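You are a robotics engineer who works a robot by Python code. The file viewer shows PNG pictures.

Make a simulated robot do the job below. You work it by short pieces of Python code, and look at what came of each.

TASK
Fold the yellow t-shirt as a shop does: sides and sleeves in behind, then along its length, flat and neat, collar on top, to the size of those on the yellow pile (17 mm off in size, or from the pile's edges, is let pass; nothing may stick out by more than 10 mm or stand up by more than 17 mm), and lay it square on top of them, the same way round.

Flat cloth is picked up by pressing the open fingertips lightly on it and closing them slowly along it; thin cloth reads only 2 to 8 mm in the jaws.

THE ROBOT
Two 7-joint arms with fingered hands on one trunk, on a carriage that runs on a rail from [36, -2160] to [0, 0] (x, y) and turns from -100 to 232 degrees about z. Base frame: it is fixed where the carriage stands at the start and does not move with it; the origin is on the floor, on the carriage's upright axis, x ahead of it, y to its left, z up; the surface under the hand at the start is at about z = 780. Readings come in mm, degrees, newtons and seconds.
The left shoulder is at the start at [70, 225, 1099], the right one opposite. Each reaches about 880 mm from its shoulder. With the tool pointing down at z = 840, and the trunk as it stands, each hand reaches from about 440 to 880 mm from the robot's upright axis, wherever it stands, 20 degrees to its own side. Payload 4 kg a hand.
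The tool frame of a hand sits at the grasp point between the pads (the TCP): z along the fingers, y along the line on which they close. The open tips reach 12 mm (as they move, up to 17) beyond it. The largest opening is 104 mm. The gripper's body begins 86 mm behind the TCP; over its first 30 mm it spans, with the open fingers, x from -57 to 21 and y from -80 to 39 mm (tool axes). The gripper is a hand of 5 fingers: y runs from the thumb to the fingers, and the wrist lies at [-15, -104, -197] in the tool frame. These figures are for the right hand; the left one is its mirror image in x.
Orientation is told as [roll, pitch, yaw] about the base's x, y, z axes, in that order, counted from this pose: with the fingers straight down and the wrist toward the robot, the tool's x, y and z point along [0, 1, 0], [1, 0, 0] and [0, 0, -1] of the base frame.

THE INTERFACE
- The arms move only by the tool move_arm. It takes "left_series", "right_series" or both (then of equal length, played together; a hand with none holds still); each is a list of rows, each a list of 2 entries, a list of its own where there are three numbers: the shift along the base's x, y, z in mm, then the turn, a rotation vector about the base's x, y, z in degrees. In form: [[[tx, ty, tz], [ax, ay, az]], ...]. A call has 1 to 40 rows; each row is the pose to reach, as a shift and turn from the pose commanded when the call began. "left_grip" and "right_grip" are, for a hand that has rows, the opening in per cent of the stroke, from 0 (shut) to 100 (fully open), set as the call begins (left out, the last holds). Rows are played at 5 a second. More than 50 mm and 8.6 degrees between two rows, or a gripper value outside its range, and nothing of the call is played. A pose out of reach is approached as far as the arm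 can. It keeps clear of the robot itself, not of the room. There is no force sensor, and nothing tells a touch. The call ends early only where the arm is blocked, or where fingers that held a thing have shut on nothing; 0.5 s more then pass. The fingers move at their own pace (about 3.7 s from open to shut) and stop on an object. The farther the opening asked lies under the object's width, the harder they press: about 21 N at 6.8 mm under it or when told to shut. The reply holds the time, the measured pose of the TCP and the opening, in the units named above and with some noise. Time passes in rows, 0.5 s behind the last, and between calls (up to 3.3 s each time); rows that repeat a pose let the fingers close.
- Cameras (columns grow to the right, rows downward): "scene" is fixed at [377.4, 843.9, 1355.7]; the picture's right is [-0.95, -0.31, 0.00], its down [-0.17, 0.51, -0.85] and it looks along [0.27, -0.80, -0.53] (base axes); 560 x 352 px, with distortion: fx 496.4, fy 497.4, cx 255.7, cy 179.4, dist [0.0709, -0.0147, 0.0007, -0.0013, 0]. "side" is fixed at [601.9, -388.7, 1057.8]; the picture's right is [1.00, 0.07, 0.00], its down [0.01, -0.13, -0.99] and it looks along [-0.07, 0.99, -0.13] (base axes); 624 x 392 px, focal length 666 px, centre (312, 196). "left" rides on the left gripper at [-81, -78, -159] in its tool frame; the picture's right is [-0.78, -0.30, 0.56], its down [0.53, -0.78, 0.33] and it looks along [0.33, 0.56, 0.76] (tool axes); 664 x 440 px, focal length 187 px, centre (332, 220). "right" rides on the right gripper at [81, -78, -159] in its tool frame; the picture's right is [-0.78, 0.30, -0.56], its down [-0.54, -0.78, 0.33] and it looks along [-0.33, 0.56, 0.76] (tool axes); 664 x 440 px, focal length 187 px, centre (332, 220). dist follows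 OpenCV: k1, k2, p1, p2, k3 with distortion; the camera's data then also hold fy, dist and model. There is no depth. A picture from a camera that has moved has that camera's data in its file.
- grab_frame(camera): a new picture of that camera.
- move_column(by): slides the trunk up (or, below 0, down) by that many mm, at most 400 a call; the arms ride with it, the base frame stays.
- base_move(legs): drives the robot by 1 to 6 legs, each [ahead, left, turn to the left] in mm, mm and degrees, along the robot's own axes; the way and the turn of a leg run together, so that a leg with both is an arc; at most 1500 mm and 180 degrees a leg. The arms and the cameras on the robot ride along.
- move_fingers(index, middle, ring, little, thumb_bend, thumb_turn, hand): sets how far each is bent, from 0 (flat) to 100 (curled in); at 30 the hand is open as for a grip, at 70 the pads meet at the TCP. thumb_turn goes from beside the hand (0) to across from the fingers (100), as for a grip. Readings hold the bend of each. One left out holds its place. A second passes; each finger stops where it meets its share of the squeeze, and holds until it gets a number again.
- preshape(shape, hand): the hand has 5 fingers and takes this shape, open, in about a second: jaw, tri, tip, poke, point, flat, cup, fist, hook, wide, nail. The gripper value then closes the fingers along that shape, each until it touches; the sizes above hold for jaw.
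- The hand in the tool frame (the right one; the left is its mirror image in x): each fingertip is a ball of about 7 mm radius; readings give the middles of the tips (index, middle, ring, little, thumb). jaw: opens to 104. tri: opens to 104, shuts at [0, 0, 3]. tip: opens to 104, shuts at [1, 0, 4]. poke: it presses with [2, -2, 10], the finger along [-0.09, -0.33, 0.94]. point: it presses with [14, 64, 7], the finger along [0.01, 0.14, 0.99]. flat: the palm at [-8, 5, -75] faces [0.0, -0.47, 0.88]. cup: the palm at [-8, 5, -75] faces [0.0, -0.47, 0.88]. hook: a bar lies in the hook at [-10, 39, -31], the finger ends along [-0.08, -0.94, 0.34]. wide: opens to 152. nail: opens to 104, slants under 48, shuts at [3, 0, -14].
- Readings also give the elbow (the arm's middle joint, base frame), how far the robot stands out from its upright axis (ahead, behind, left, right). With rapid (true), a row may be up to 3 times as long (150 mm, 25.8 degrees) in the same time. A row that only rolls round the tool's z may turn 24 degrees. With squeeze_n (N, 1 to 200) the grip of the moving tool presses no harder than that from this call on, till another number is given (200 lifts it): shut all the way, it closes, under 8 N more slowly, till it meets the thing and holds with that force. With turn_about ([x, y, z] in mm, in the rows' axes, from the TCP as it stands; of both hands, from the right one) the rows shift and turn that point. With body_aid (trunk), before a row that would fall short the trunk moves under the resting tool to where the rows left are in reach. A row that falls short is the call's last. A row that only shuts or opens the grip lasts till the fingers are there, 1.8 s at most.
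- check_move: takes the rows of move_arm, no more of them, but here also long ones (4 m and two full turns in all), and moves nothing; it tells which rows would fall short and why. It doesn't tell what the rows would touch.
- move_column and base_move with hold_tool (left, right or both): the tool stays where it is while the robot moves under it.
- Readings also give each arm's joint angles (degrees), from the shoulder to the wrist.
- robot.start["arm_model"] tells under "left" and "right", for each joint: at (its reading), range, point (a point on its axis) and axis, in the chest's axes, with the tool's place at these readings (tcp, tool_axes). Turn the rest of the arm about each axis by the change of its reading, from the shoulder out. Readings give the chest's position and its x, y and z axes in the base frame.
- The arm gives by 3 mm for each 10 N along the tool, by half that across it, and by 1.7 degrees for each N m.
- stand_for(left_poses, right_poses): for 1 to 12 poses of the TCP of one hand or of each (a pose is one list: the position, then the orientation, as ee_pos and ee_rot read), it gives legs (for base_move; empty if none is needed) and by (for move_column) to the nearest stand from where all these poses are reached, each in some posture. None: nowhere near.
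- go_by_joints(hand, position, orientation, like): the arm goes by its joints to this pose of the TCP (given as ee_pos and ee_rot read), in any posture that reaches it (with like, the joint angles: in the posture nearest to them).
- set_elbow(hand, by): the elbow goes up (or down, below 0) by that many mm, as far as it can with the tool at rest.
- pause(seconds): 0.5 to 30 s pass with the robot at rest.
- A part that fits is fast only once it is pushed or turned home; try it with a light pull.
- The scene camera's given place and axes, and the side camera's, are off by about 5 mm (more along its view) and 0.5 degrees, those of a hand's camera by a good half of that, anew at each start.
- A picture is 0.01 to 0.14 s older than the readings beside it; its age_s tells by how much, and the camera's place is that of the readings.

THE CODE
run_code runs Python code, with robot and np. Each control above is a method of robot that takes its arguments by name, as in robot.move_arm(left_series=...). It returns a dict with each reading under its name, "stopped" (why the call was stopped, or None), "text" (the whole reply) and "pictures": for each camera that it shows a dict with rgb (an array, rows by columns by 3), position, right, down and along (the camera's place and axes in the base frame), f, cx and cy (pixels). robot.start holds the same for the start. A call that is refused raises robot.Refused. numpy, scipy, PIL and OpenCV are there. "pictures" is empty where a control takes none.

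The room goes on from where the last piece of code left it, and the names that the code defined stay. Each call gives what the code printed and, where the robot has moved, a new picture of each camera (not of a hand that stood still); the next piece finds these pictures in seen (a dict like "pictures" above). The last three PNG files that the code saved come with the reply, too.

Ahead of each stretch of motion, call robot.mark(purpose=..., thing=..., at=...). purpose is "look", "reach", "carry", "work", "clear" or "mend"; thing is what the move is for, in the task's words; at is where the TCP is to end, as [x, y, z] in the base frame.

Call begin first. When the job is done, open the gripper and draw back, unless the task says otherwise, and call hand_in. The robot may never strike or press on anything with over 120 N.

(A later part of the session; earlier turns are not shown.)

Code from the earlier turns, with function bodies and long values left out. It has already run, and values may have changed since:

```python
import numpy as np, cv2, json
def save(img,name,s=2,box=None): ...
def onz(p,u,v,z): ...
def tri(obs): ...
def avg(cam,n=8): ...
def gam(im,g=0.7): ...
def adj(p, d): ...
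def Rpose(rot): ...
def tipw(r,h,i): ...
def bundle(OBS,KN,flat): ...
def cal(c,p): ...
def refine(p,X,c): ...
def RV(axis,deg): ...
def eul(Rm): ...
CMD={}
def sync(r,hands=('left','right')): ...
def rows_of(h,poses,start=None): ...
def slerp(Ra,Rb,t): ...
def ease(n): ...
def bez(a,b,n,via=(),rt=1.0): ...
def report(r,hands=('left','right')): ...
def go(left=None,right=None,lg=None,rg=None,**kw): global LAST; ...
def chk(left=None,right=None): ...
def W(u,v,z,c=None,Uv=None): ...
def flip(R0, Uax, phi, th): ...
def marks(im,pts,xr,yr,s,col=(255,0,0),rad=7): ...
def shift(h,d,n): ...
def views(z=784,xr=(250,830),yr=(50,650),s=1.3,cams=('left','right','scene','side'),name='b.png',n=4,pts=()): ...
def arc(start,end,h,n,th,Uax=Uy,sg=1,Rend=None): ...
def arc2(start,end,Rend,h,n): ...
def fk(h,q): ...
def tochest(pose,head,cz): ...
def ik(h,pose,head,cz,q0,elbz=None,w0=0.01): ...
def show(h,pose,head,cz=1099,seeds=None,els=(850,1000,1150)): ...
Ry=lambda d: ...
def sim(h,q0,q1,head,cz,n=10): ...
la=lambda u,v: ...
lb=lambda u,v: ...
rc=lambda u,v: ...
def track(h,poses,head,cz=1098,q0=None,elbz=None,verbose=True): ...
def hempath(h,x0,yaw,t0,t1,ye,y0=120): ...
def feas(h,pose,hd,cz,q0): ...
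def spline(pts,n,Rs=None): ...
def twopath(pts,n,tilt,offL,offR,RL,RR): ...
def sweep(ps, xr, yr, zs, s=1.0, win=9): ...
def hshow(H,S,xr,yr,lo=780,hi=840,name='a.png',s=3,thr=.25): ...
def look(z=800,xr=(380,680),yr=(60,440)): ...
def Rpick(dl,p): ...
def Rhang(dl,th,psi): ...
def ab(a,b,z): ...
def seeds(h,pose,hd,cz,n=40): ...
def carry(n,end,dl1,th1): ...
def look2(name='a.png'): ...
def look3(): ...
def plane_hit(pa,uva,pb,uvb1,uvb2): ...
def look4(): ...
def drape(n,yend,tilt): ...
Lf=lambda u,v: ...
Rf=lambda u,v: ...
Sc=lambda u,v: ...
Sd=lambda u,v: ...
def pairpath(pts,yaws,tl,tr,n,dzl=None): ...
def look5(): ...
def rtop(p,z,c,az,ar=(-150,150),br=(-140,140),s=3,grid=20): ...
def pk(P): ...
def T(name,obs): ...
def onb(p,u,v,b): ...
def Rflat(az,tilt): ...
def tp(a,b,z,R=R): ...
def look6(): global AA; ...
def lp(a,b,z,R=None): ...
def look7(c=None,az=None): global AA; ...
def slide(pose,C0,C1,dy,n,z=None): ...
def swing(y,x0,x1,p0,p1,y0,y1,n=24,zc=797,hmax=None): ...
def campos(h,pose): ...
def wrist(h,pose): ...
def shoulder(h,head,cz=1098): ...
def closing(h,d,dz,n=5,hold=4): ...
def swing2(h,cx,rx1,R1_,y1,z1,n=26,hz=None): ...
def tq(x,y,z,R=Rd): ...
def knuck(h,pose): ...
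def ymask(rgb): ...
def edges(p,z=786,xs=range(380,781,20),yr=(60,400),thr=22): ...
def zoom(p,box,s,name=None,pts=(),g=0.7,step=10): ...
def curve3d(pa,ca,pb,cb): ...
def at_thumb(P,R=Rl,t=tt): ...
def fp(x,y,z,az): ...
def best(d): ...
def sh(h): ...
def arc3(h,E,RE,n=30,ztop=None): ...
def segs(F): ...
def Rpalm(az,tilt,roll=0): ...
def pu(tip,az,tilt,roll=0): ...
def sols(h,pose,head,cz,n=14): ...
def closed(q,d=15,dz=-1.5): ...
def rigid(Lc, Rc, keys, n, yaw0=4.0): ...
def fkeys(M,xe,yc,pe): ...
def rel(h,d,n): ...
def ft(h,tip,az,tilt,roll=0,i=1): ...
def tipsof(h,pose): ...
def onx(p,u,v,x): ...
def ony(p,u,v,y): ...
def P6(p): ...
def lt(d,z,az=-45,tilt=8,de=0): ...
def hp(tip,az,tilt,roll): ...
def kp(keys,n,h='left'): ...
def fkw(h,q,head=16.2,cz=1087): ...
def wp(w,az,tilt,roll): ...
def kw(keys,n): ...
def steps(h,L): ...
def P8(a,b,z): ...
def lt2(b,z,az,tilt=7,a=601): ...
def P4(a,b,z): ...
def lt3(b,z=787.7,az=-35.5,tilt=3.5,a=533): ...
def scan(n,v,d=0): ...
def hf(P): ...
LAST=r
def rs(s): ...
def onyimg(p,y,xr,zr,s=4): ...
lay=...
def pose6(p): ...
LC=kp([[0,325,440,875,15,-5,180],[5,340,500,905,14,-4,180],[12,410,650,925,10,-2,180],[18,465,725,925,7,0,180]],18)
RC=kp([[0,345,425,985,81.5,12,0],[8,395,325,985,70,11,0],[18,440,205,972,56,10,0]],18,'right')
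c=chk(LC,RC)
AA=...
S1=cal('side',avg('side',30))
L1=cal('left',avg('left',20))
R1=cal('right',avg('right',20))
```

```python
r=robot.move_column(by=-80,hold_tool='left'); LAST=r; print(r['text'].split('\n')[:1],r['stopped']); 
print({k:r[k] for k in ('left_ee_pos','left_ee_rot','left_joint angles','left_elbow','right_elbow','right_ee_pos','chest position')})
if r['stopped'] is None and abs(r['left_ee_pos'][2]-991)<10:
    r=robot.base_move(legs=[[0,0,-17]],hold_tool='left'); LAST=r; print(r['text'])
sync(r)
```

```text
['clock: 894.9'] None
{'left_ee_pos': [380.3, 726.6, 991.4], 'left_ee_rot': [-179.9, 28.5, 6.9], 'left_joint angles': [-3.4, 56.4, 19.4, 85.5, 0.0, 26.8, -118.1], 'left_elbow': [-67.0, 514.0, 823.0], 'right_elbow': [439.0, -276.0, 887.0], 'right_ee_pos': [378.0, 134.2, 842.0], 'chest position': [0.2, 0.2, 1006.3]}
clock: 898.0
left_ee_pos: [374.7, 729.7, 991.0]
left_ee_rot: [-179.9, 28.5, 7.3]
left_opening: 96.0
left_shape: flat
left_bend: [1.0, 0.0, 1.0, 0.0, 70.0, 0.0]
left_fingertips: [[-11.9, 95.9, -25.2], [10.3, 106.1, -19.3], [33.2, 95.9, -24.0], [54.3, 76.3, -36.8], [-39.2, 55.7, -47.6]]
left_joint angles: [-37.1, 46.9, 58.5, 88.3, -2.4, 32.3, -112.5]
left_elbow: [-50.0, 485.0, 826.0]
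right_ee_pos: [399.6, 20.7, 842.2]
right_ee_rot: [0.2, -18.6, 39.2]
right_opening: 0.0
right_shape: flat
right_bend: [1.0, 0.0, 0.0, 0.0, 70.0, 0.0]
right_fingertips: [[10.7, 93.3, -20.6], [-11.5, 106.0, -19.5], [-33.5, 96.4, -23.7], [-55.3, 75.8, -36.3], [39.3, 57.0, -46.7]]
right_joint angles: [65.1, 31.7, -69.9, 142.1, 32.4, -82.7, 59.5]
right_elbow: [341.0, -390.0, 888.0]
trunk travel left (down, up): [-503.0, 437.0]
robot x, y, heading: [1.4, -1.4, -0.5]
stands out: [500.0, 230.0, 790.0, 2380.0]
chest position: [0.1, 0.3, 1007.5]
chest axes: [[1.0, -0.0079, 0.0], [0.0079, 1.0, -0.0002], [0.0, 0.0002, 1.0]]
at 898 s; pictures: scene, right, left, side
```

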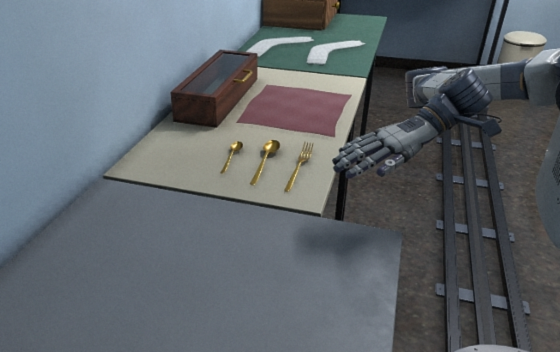

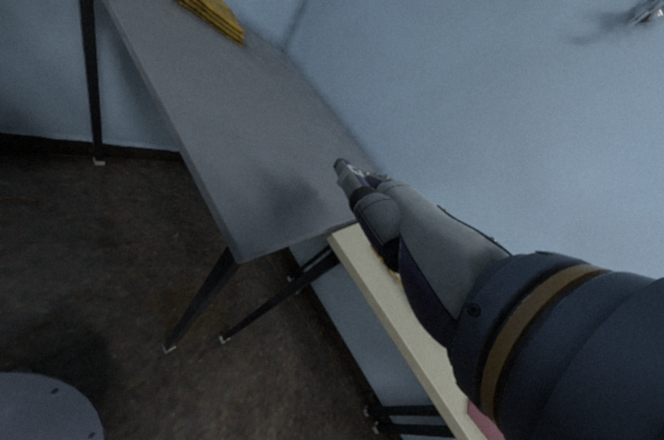

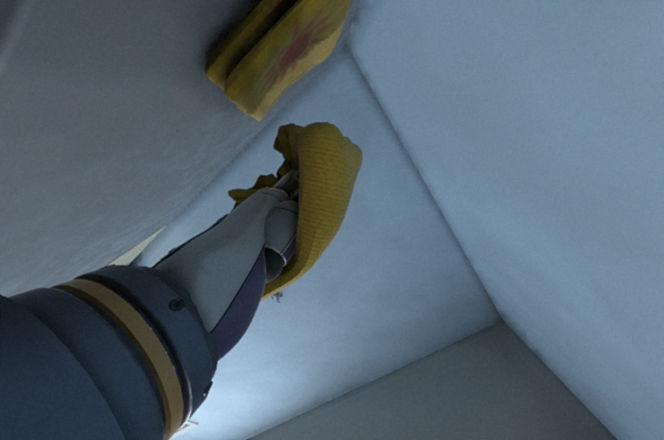

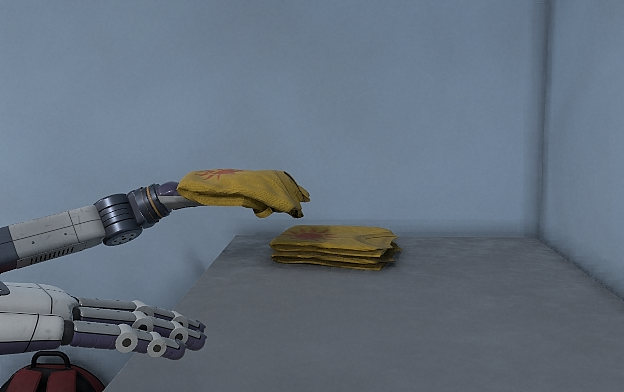

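```python
t0=tipsof('left',CMD['left'])[1]; print(t0)
def K(t,a,b,z,az,tilt,roll=180): return [t,*ab(a,b,z),az,tilt,roll]
LD=kp([[0,*t0,7.3,0,180],[6,545,780,922,5.5,4,180],K(14,518,891,888,3.5,13)],14)
LE=kp([K(0,518,891,888,3.5,13),K(3,512,891,868,3.5,15),K(7,492,891,846,3.5,20),K(11,472,891,834,3.5,28)],11)
LF=kp([K(0,472,891,834,3.5,28),K(4,468,891,832,3.5,42),K(10,380,891,834,3.5,50),K(14,300,891,836,3.5,52)],14)
print(steps('left',LD+LE+LF)); c=chk(LD+LE+LF)
print([round(np.linalg.norm(wrist('left',p)-shoulder('left',-.5,1007))) for p in LD+LE+LF])
print([wrist('left',p).round().tolist() for p in LD[::3]])
```

```text
[459.  728.6 924.6]
(np.float64(21.3), np.float64(4.3))
every row is in reach
left fingertips at the last pose, as now bent (base frame): [[419.0, 860.0, 844.0], [428.0, 838.0, 835.0], [423.0, 815.0, 843.0], [408.0, 792.0, 862.0], [389.0, 886.0, 880.0]]
[516, 530, 544, 556, 567, 577, 586, 596, 605, 614, 623, 631, 638, 645, 645, 645, 645, 644, 643, 641, 640, 638, 636, 635, 633, 634, 635, 637, 638, 639, 637, 634, 631, 627, 624, 621, 619, 616, 614]
[[207.0, 703.0, 870.0], [248.0, 736.0, 878.0], [287.0, 757.0, 887.0], [323.0, 773.0, 891.0], [359.0, 783.0, 893.0]]
at 899 s; pictures: scene, side
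```

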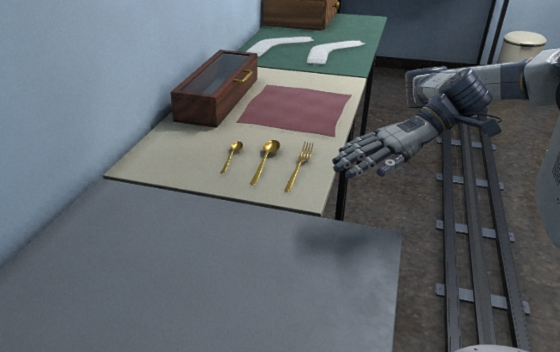

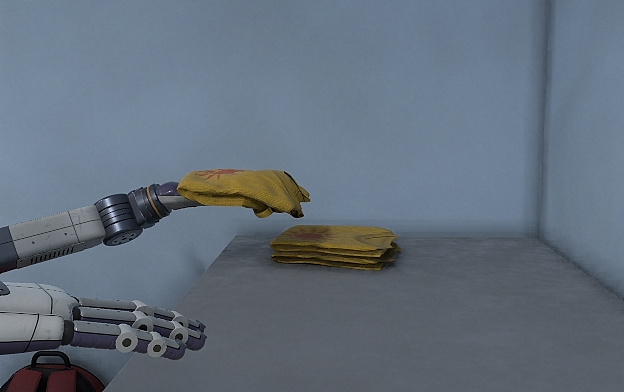

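```python
robot.mark(purpose='carry',thing='folded yellow t-shirt, onto the yellow pile',at=[float(v) for v in LF[3][0]])
r=go(left=LD)
def look(n=10,box=(200,150,450,290),s=5):
    global AA
    AA={c:cal(c,avg(c,n)) for c in ('side','left')}
    zoom(AA['side'],box,s,'b.png',g=0.55,pts=[tipw(LAST,'left',i) for i in range(4)])
    zoom(AA['left'],(100,0,460,320),3,'a.png',g=0.5)
look()
```

```text
["left joints allow a turn about the tool's z of: [60.0, -10.0]"]
t 901.9 stopped None chest z 1008.4
left [577.1 811.9 971.1] [179.7, 41.3, 3.2] err [ 0.1 -0.5 -0.3] [-0.2 -0.2 -0.1] open 96.0 bend [1.0, 0.0, 1.0, 0.0, 70.0, 0.0]
   tips [[631.7, 826.7, 888.8], [644.6, 805.3, 886.6], [635.2, 781.8, 889.9], [585.2, 851.4, 898.4]] joints [35.3, 68.3, -12.3, 32.7, -11.5, 45.6, -104.6] elbow [165.0, 538.0, 914.0]
at 903 s; pictures: scene, left, side, b.png, a.png
```

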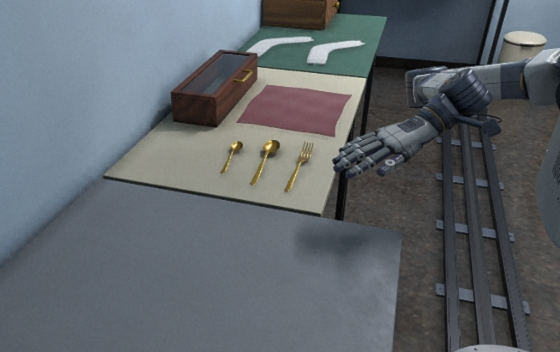

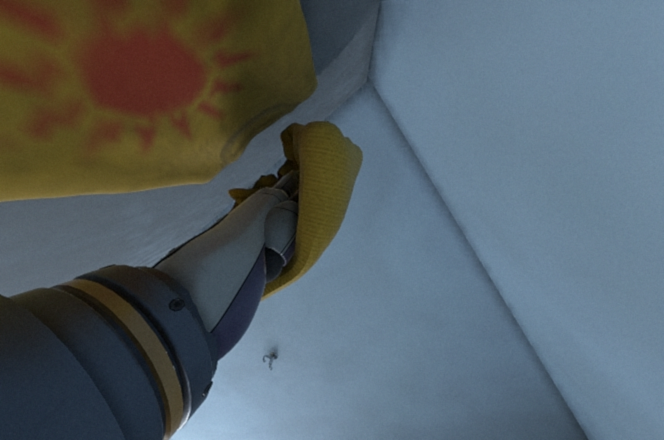

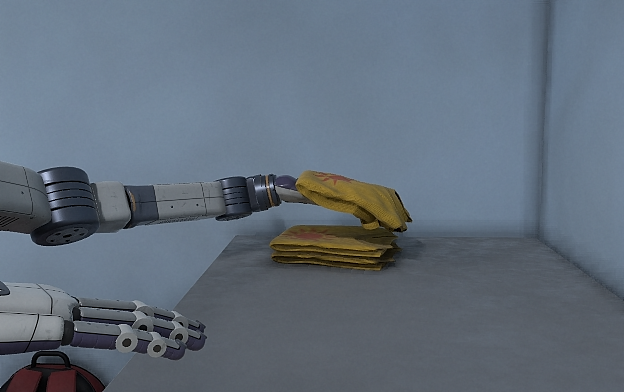

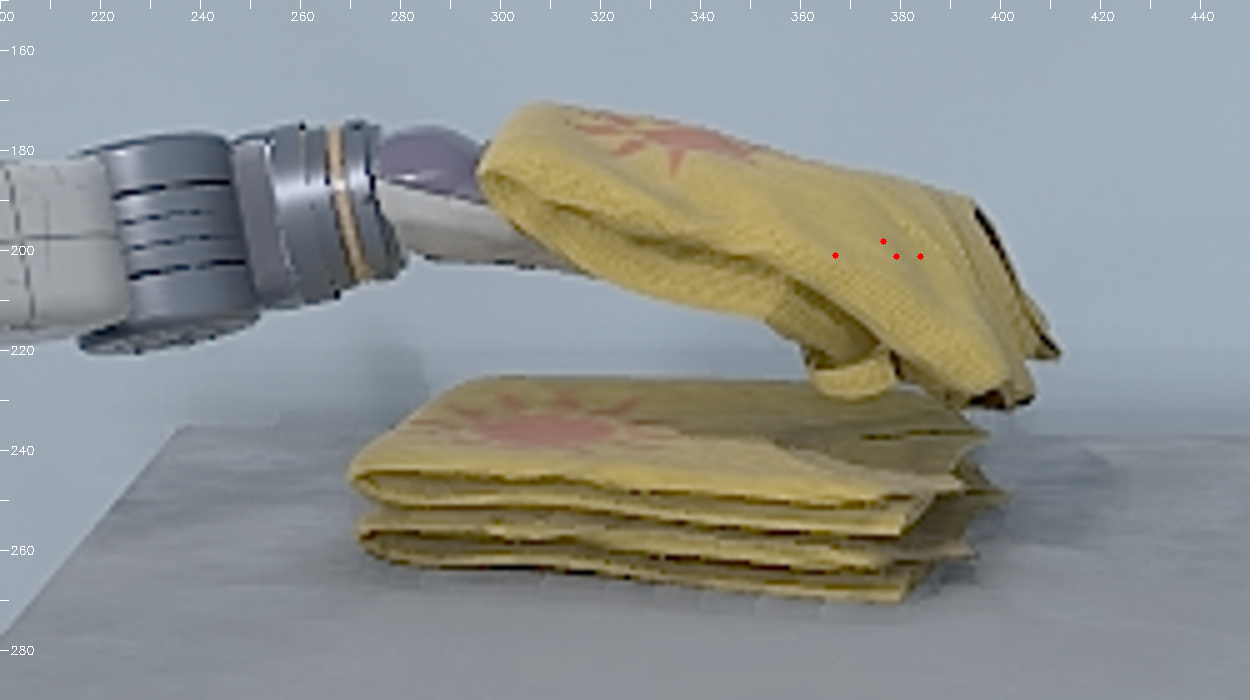

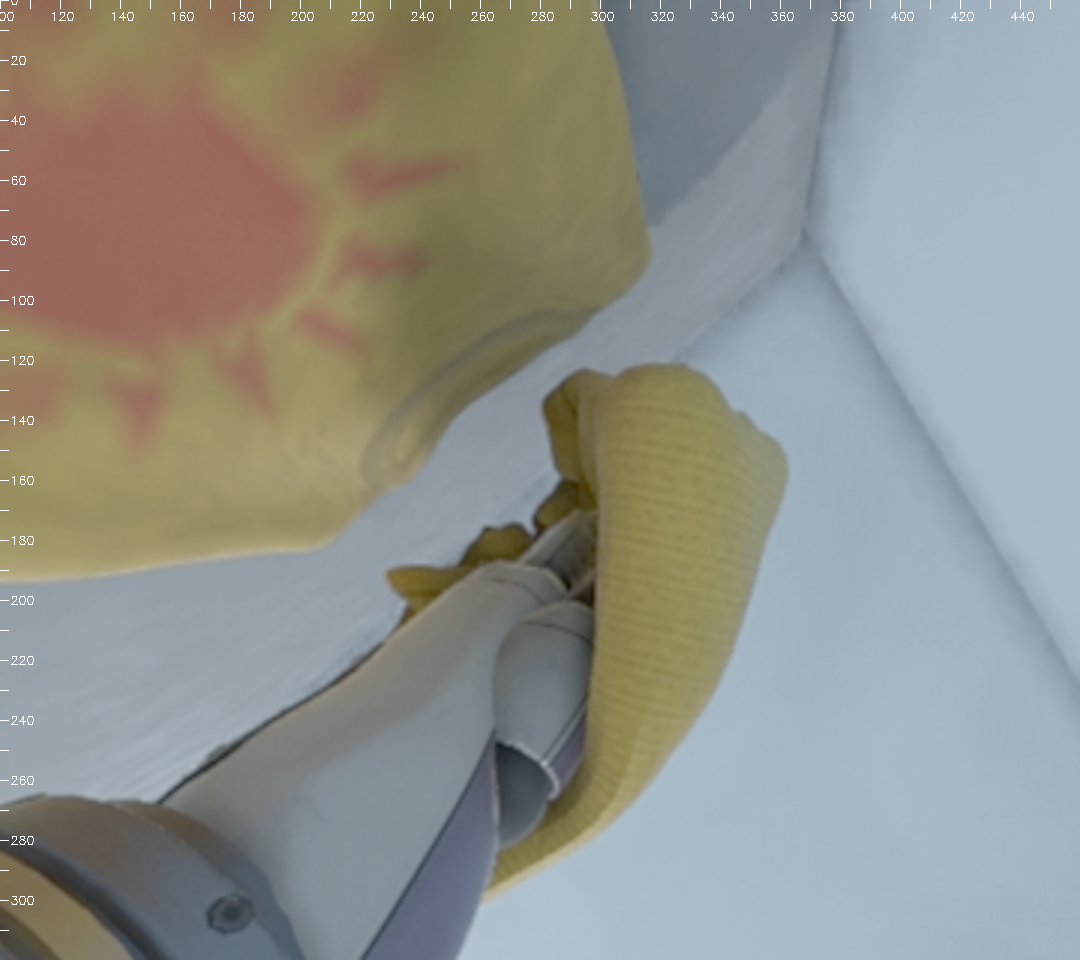

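```python
C1_=dict(AA)
LE=kp([K(0,518,891,888,3.5,13),K(4,521,891,860,3.5,14),K(7,509,891,848,3.5,16),K(11,488,891,839,3.5,20)],11)
c=chk(LE)
if 'every row is in reach' in c['text']:
    r=go(left=LE); look(box=(260,160,430,280),s=8)
```

```text
every row is in reach
left fingertips at the last pose, as now bent (base frame): [[602.0, 832.0, 842.0], [614.0, 811.0, 838.0], [606.0, 787.0, 841.0], [584.0, 764.0, 849.0], [557.0, 857.0, 857.0]]
["left joints allow a turn about the tool's z of: [60.0, -10.0]"]
t 905.6 stopped None chest z 1008.4
left [558.6 817.4 929.9] [-180.0, 48.6, 3.5] err [ 0.6 -0.1  0. ] [-0.   0.1 -0. ] open 96.0 bend [1.0, 0.0, 1.0, 0.0, 70.0, 0.0]
   tips [[602.3, 832.0, 841.3], [614.8, 810.5, 837.5], [606.0, 787.0, 842.1], [557.3, 856.6, 856.6]] joints [24.2, 71.5, -10.9, 36.2, -9.6, 44.3, -102.2] elbow [138.0, 545.0, 915.0]
at 906 s; pictures: scene, left, side, b.png, a.png
```

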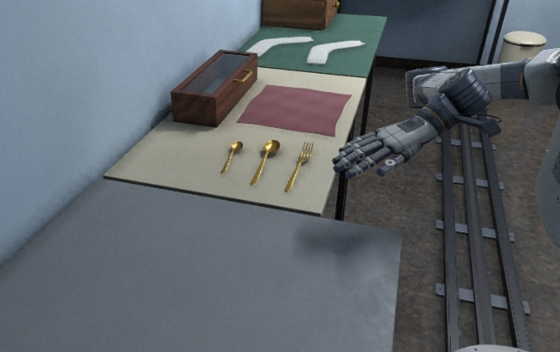

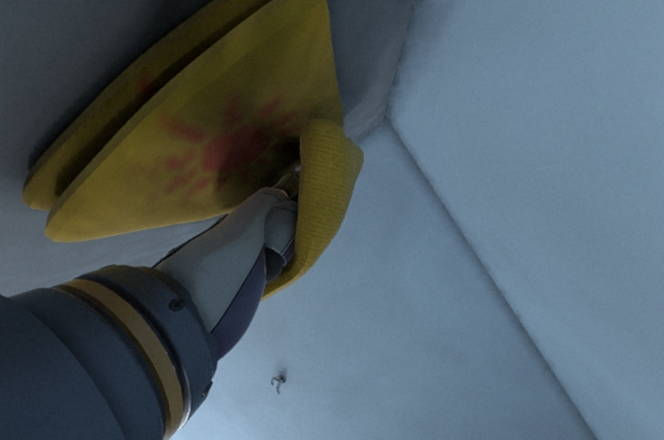

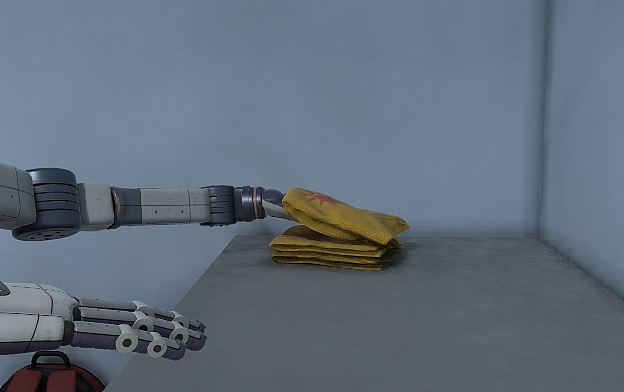

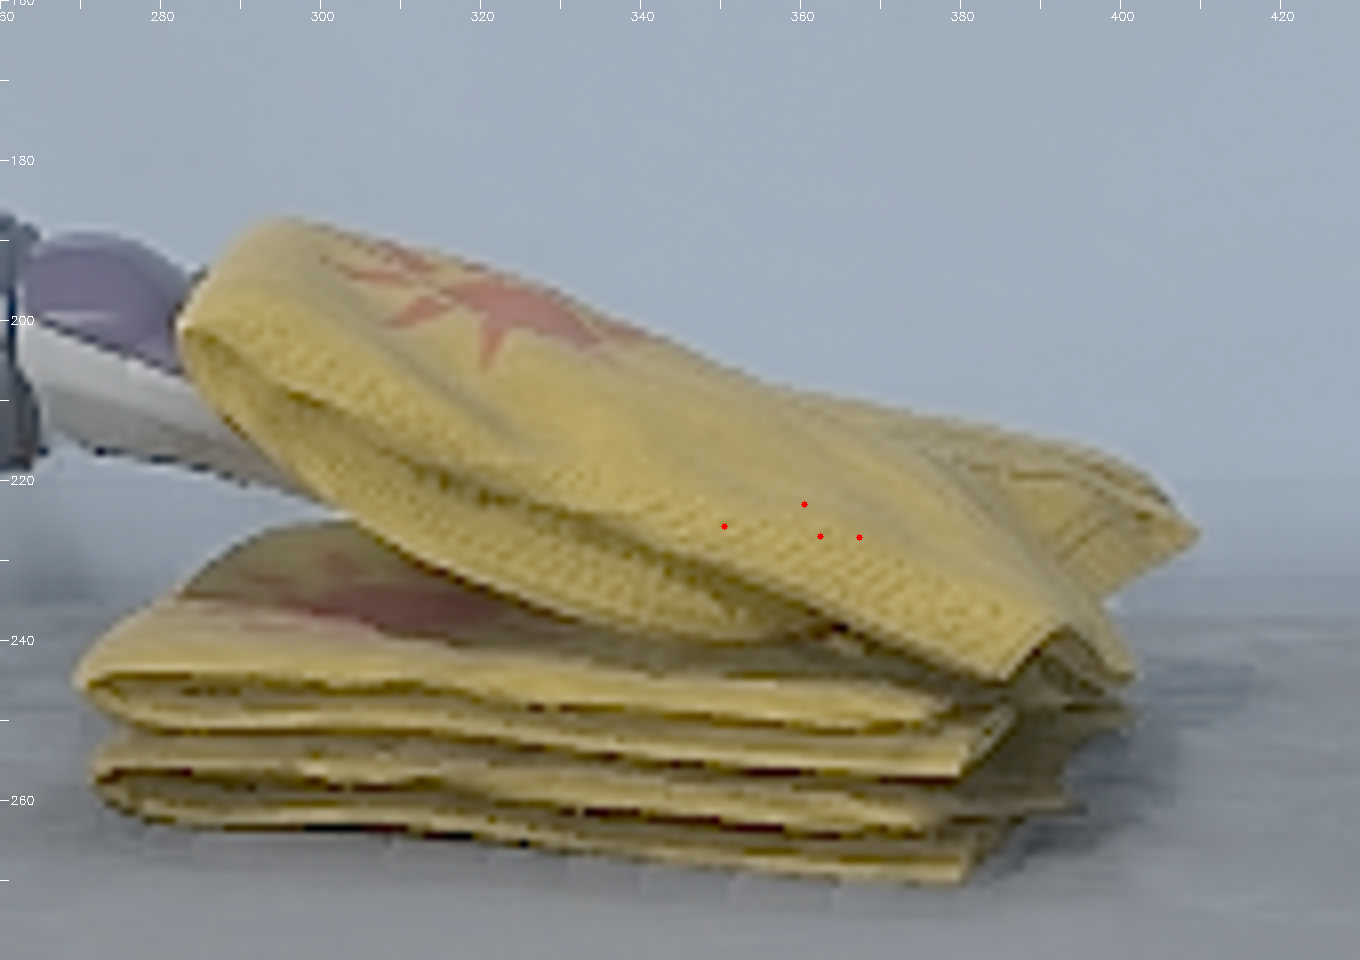

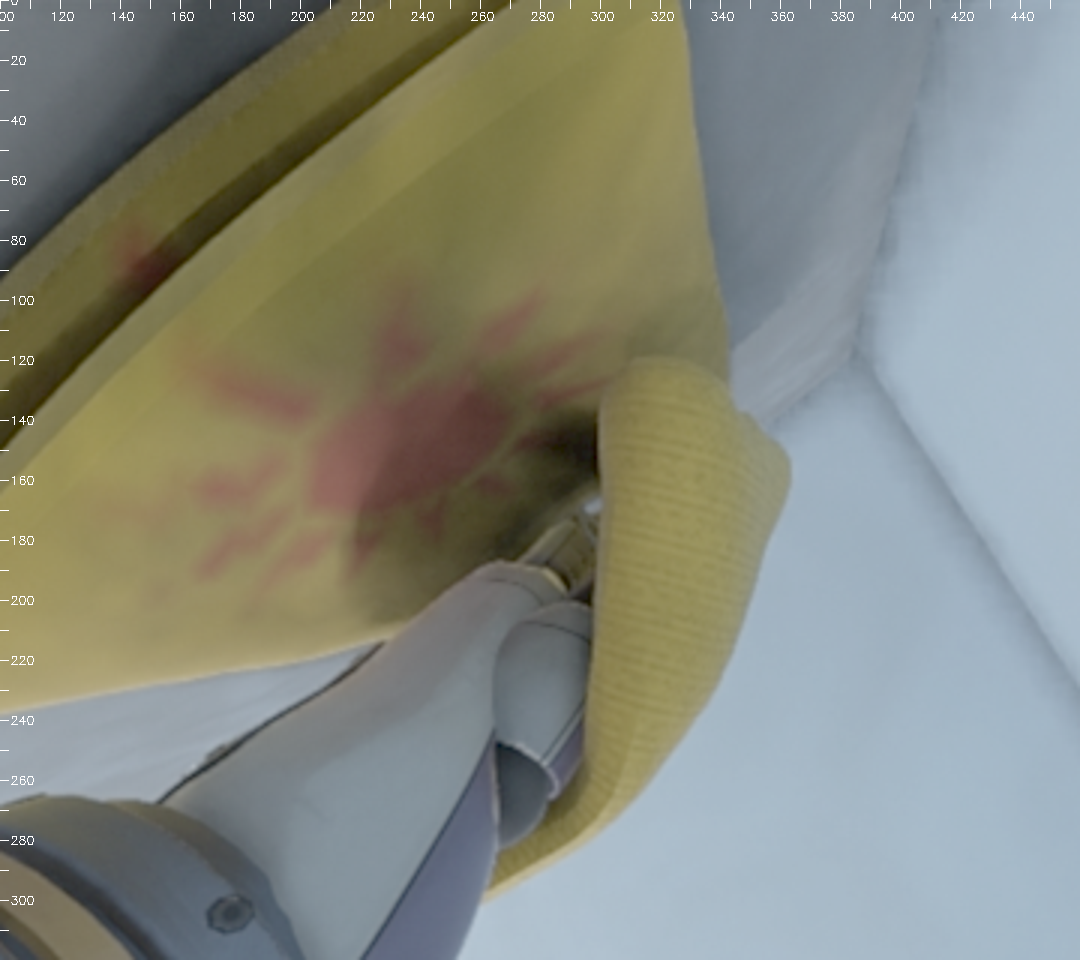

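```python
C2_=dict(AA)
LF=kp([K(0,488,891,839,3.5,20),K(4,477,891,835,3.5,28),K(9,470,891,833,3.5,40)],9)
r=go(left=LF); look(box=(230,130,430,280),s=7)
```

```text
["left joints allow a turn about the tool's z of: [70.0, -10.0]"]
t 908.1 stopped None chest z 1008.4
left [575.  822.8 937. ] [179.7, 68.6, 3.4] err [ 0.4  0.6 -0.5] [-0.1  0.1  0.2] open 96.0 bend [1.0, 0.0, 1.0, 0.0, 70.0, 0.0]
   tips [[585.8, 835.2, 838.5], [596.4, 813.7, 831.2], [589.8, 790.3, 839.0], [548.5, 860.2, 867.7]] joints [44.0, 78.7, -33.1, 37.9, -37.6, 43.6, -72.0] elbow [140.0, 555.0, 964.0]
at 908 s; pictures: scene, left, side, b.png, a.png
```

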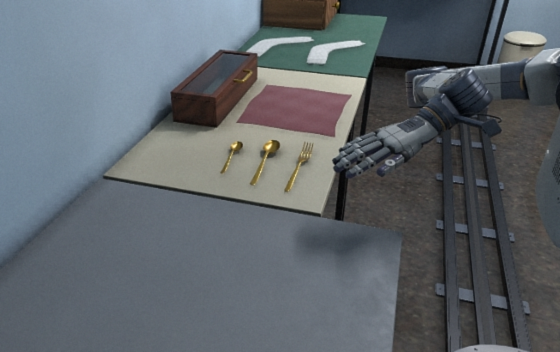

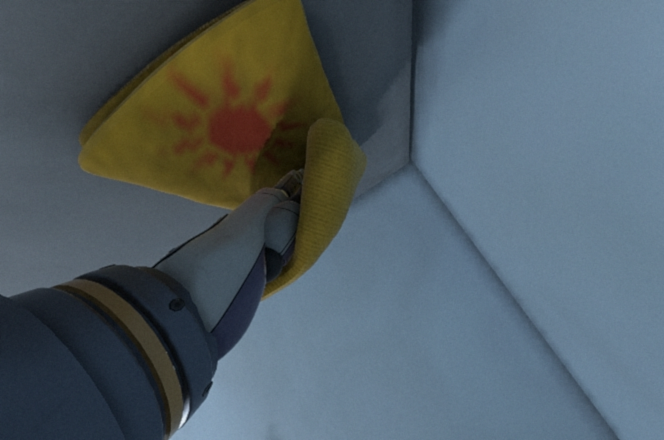

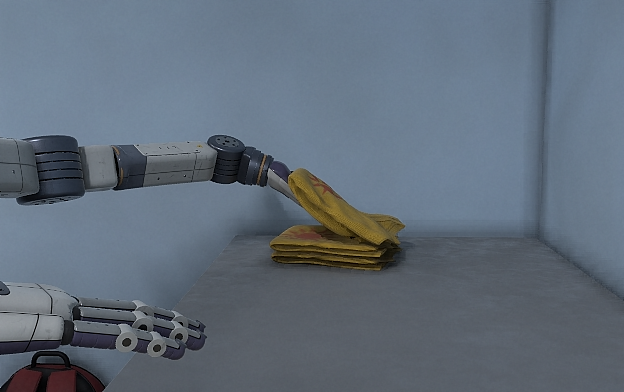

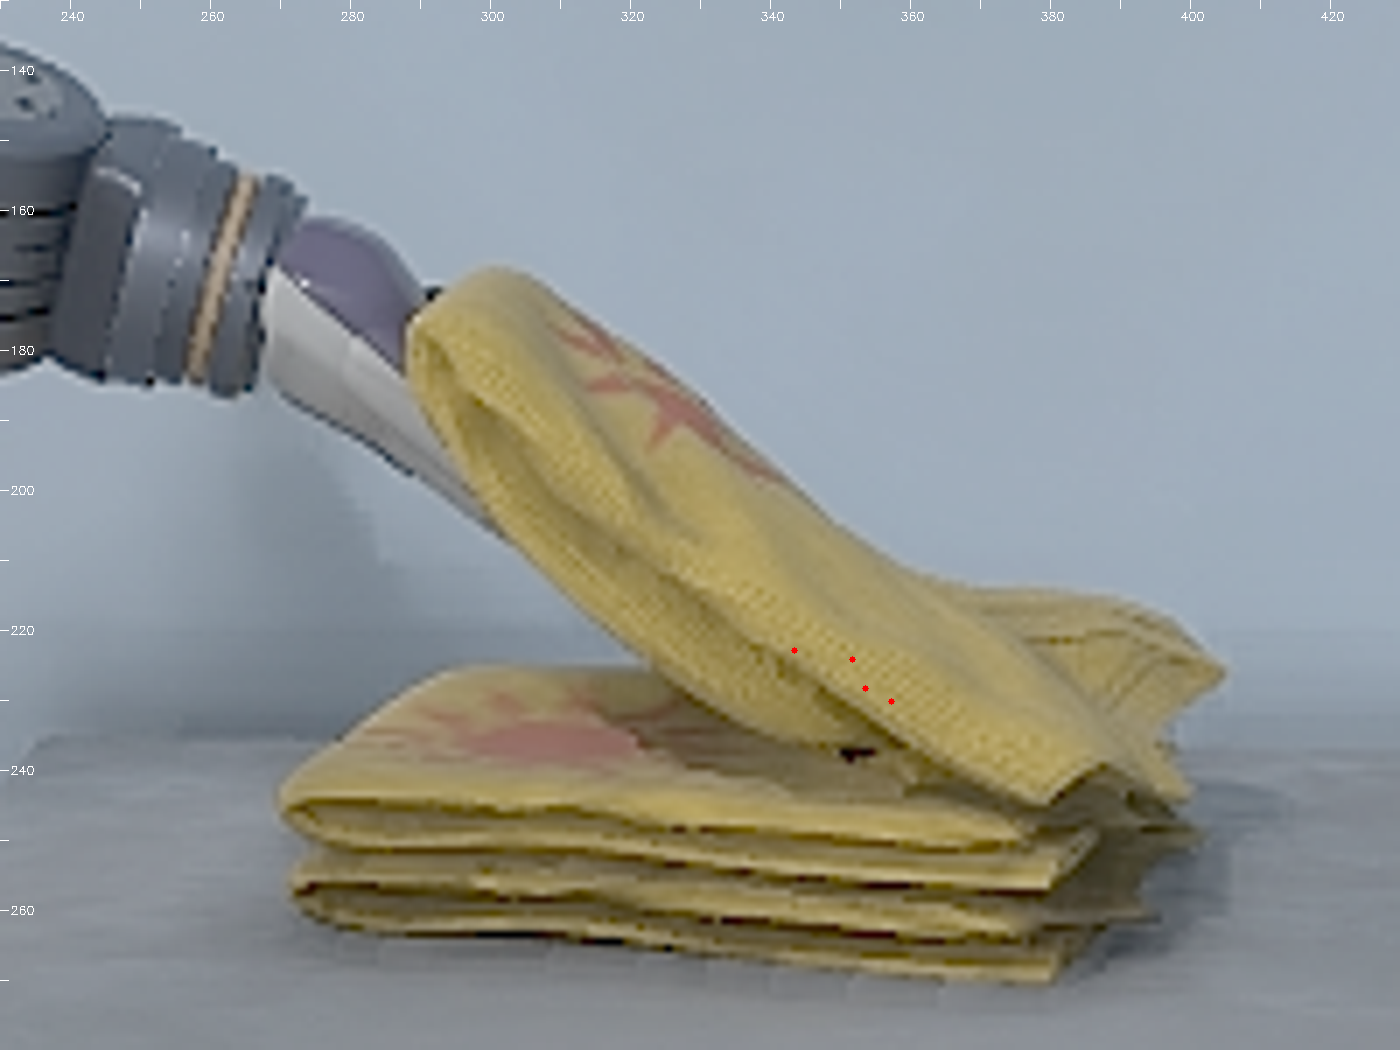

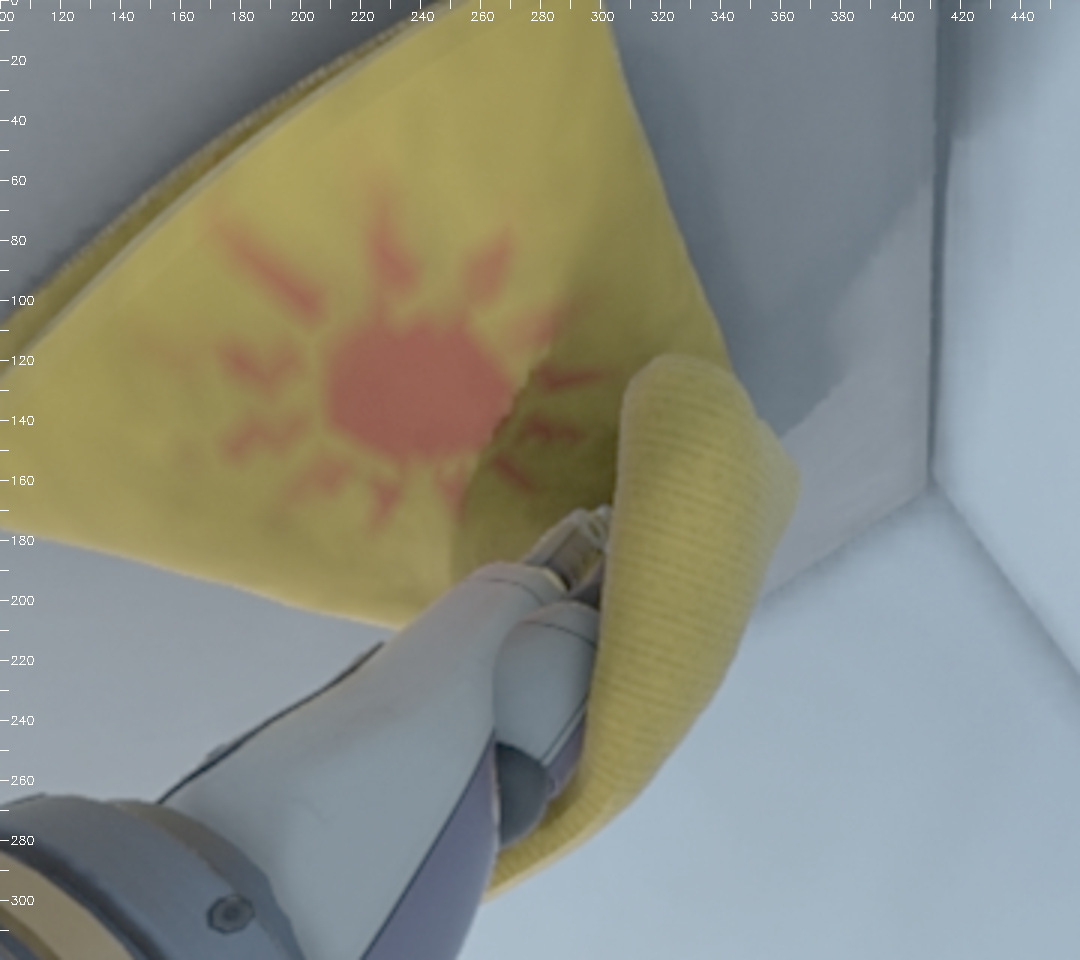

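```python
C3_=dict(AA)
LF=kp([K(0,470,891,833,3.5,40),K(7,455,891,833,3.5,53)],7)
c=chk(LF)
if 'every row is in reach' in c['text']:
    r=go(left=LF); look(box=(230,130,430,280),s=7)
```

```text
every row is in reach
left fingertips at the last pose, as now bent (base frame): [[572.0, 837.0, 841.0], [581.0, 816.0, 832.0], [576.0, 792.0, 840.0], [562.0, 769.0, 859.0], [543.0, 863.0, 877.0]]
["left joints allow a turn about the tool's z of: [40.0, 0.0]"]
t 909.9 stopped None chest z 1008.3
left [583.9 825.7 940.1] [179.3, 81.4, 2.8] err [ 0.1 -0.2  0.5] [-0.1 -0.1 -0. ] open 96.0 bend [1.0, 0.0, 1.0, 0.0, 70.0, 0.0]
   tips [[572.6, 836.8, 841.5], [581.3, 815.0, 832.3], [576.6, 791.8, 841.8], [542.9, 862.4, 877.8]] joints [68.3, 74.5, -44.0, 29.5, -66.0, 55.9, -57.7] elbow [176.0, 548.0, 983.0]
at 910 s; pictures: scene, left, side, b.png, a.png
```

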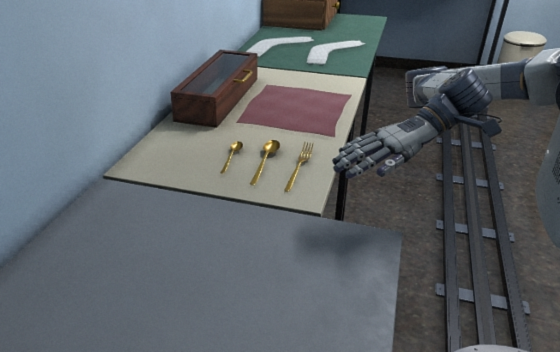

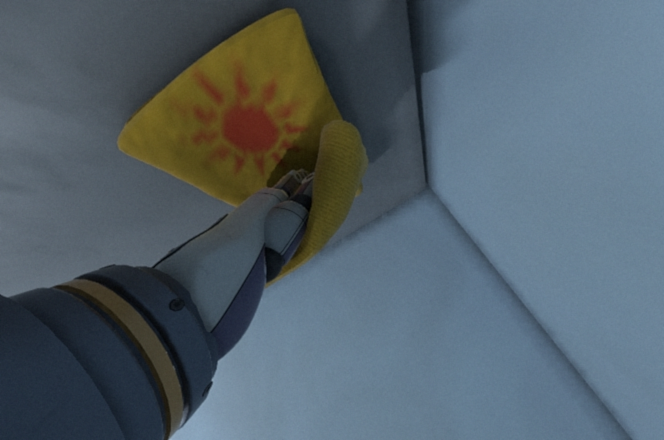

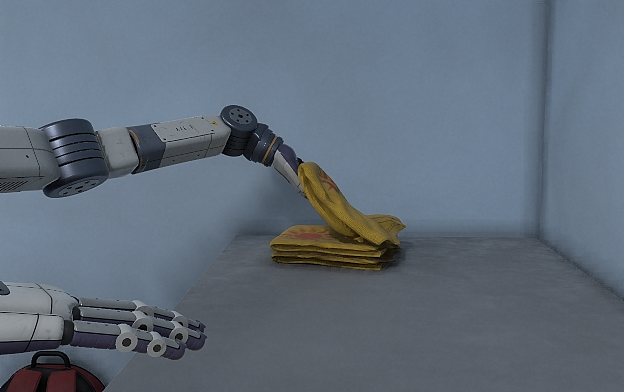

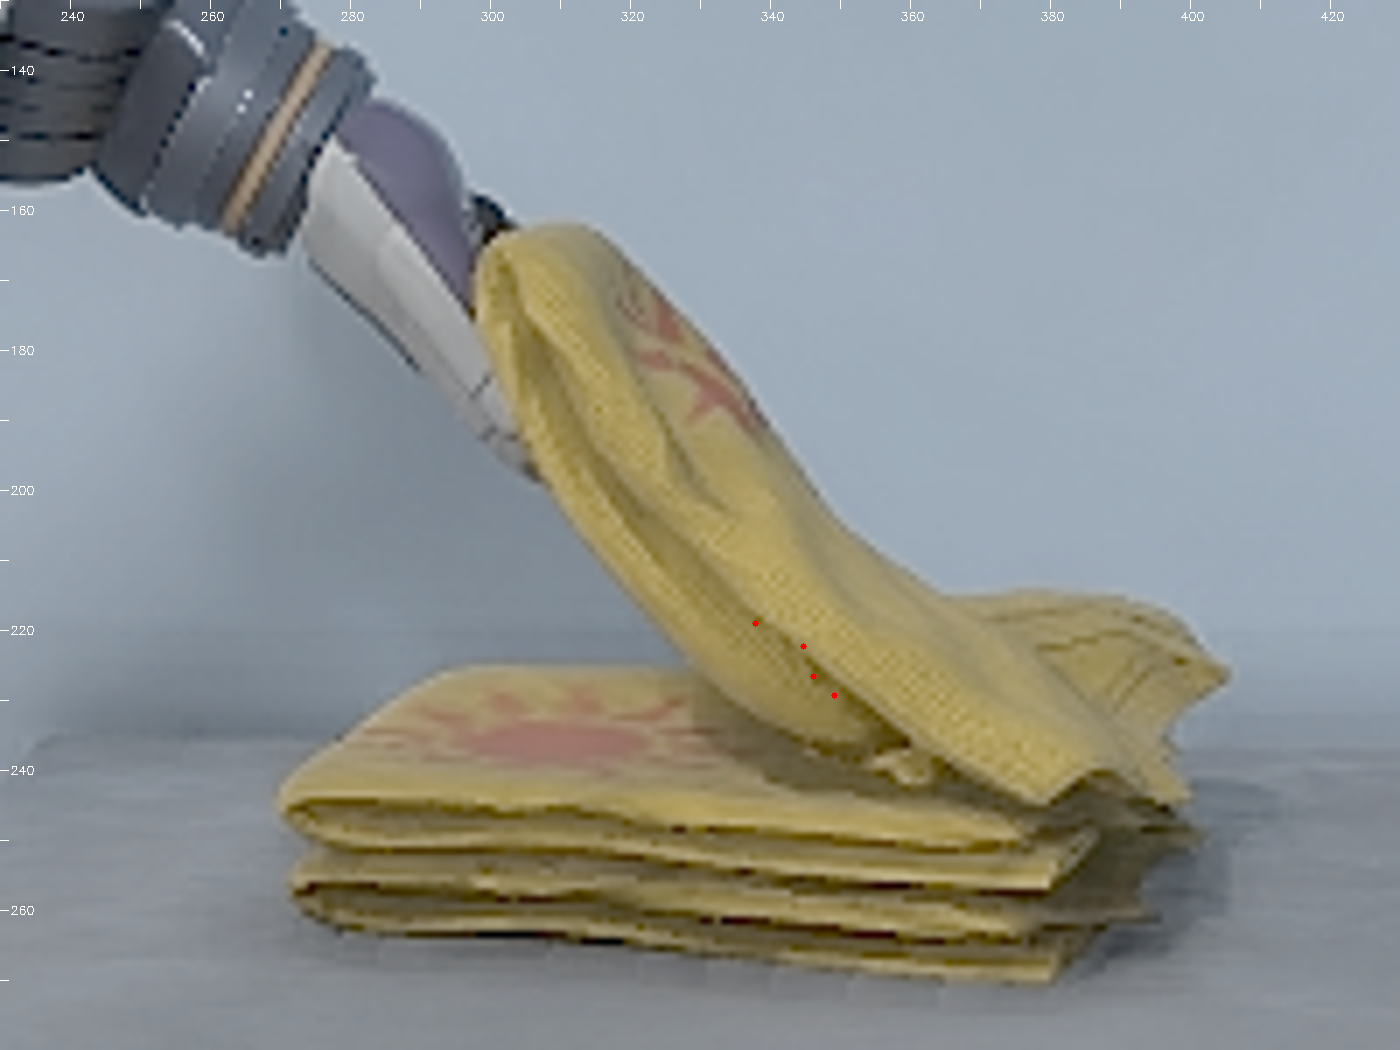

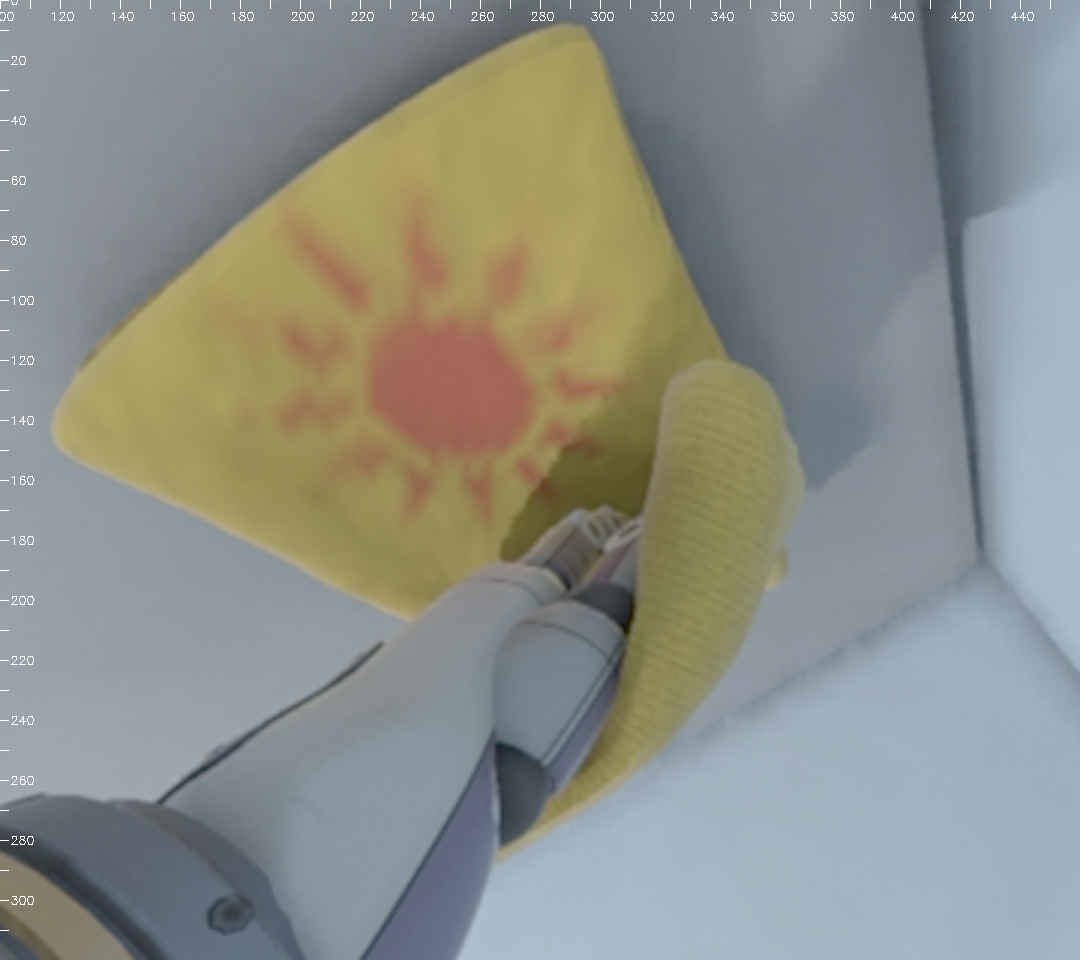

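```python
C4_=dict(AA)
LF=kp([K(0,455,891,833,3.5,53),K(10,405,892,834,3.5,48)],10)
c=chk(LF)
if 'every row is in reach' in c['text']:
    r=go(left=LF); look(box=(230,130,430,280),s=7)
```

```text
every row is in reach
left fingertips at the last pose, as now bent (base frame): [[522.0, 845.0, 841.0], [532.0, 824.0, 833.0], [526.0, 801.0, 841.0], [510.0, 778.0, 858.0], [490.0, 871.0, 875.0]]
["left joints allow a turn about the tool's z of: [140.0, -10.0]"]
t 912.5 stopped None chest z 1008.4
left [525.5 833.5 940.4] [-179.9, 76.5, 3.4] err [ 0.3 -0.2 -0. ] [ 0.   0.  -0.2] open 96.0 bend [1.0, 0.0, 1.0, 0.0, 70.0, 0.0]
   tips [[522.7, 845.3, 841.3], [532.1, 823.6, 832.7], [526.5, 800.3, 841.5], [490.0, 870.7, 875.1]] joints [42.1, 88.6, -42.5, 43.2, -32.5, 46.5, -67.4] elbow [100.0, 564.0, 1002.0]
at 913 s; pictures: scene, left, side, b.png, a.png
```

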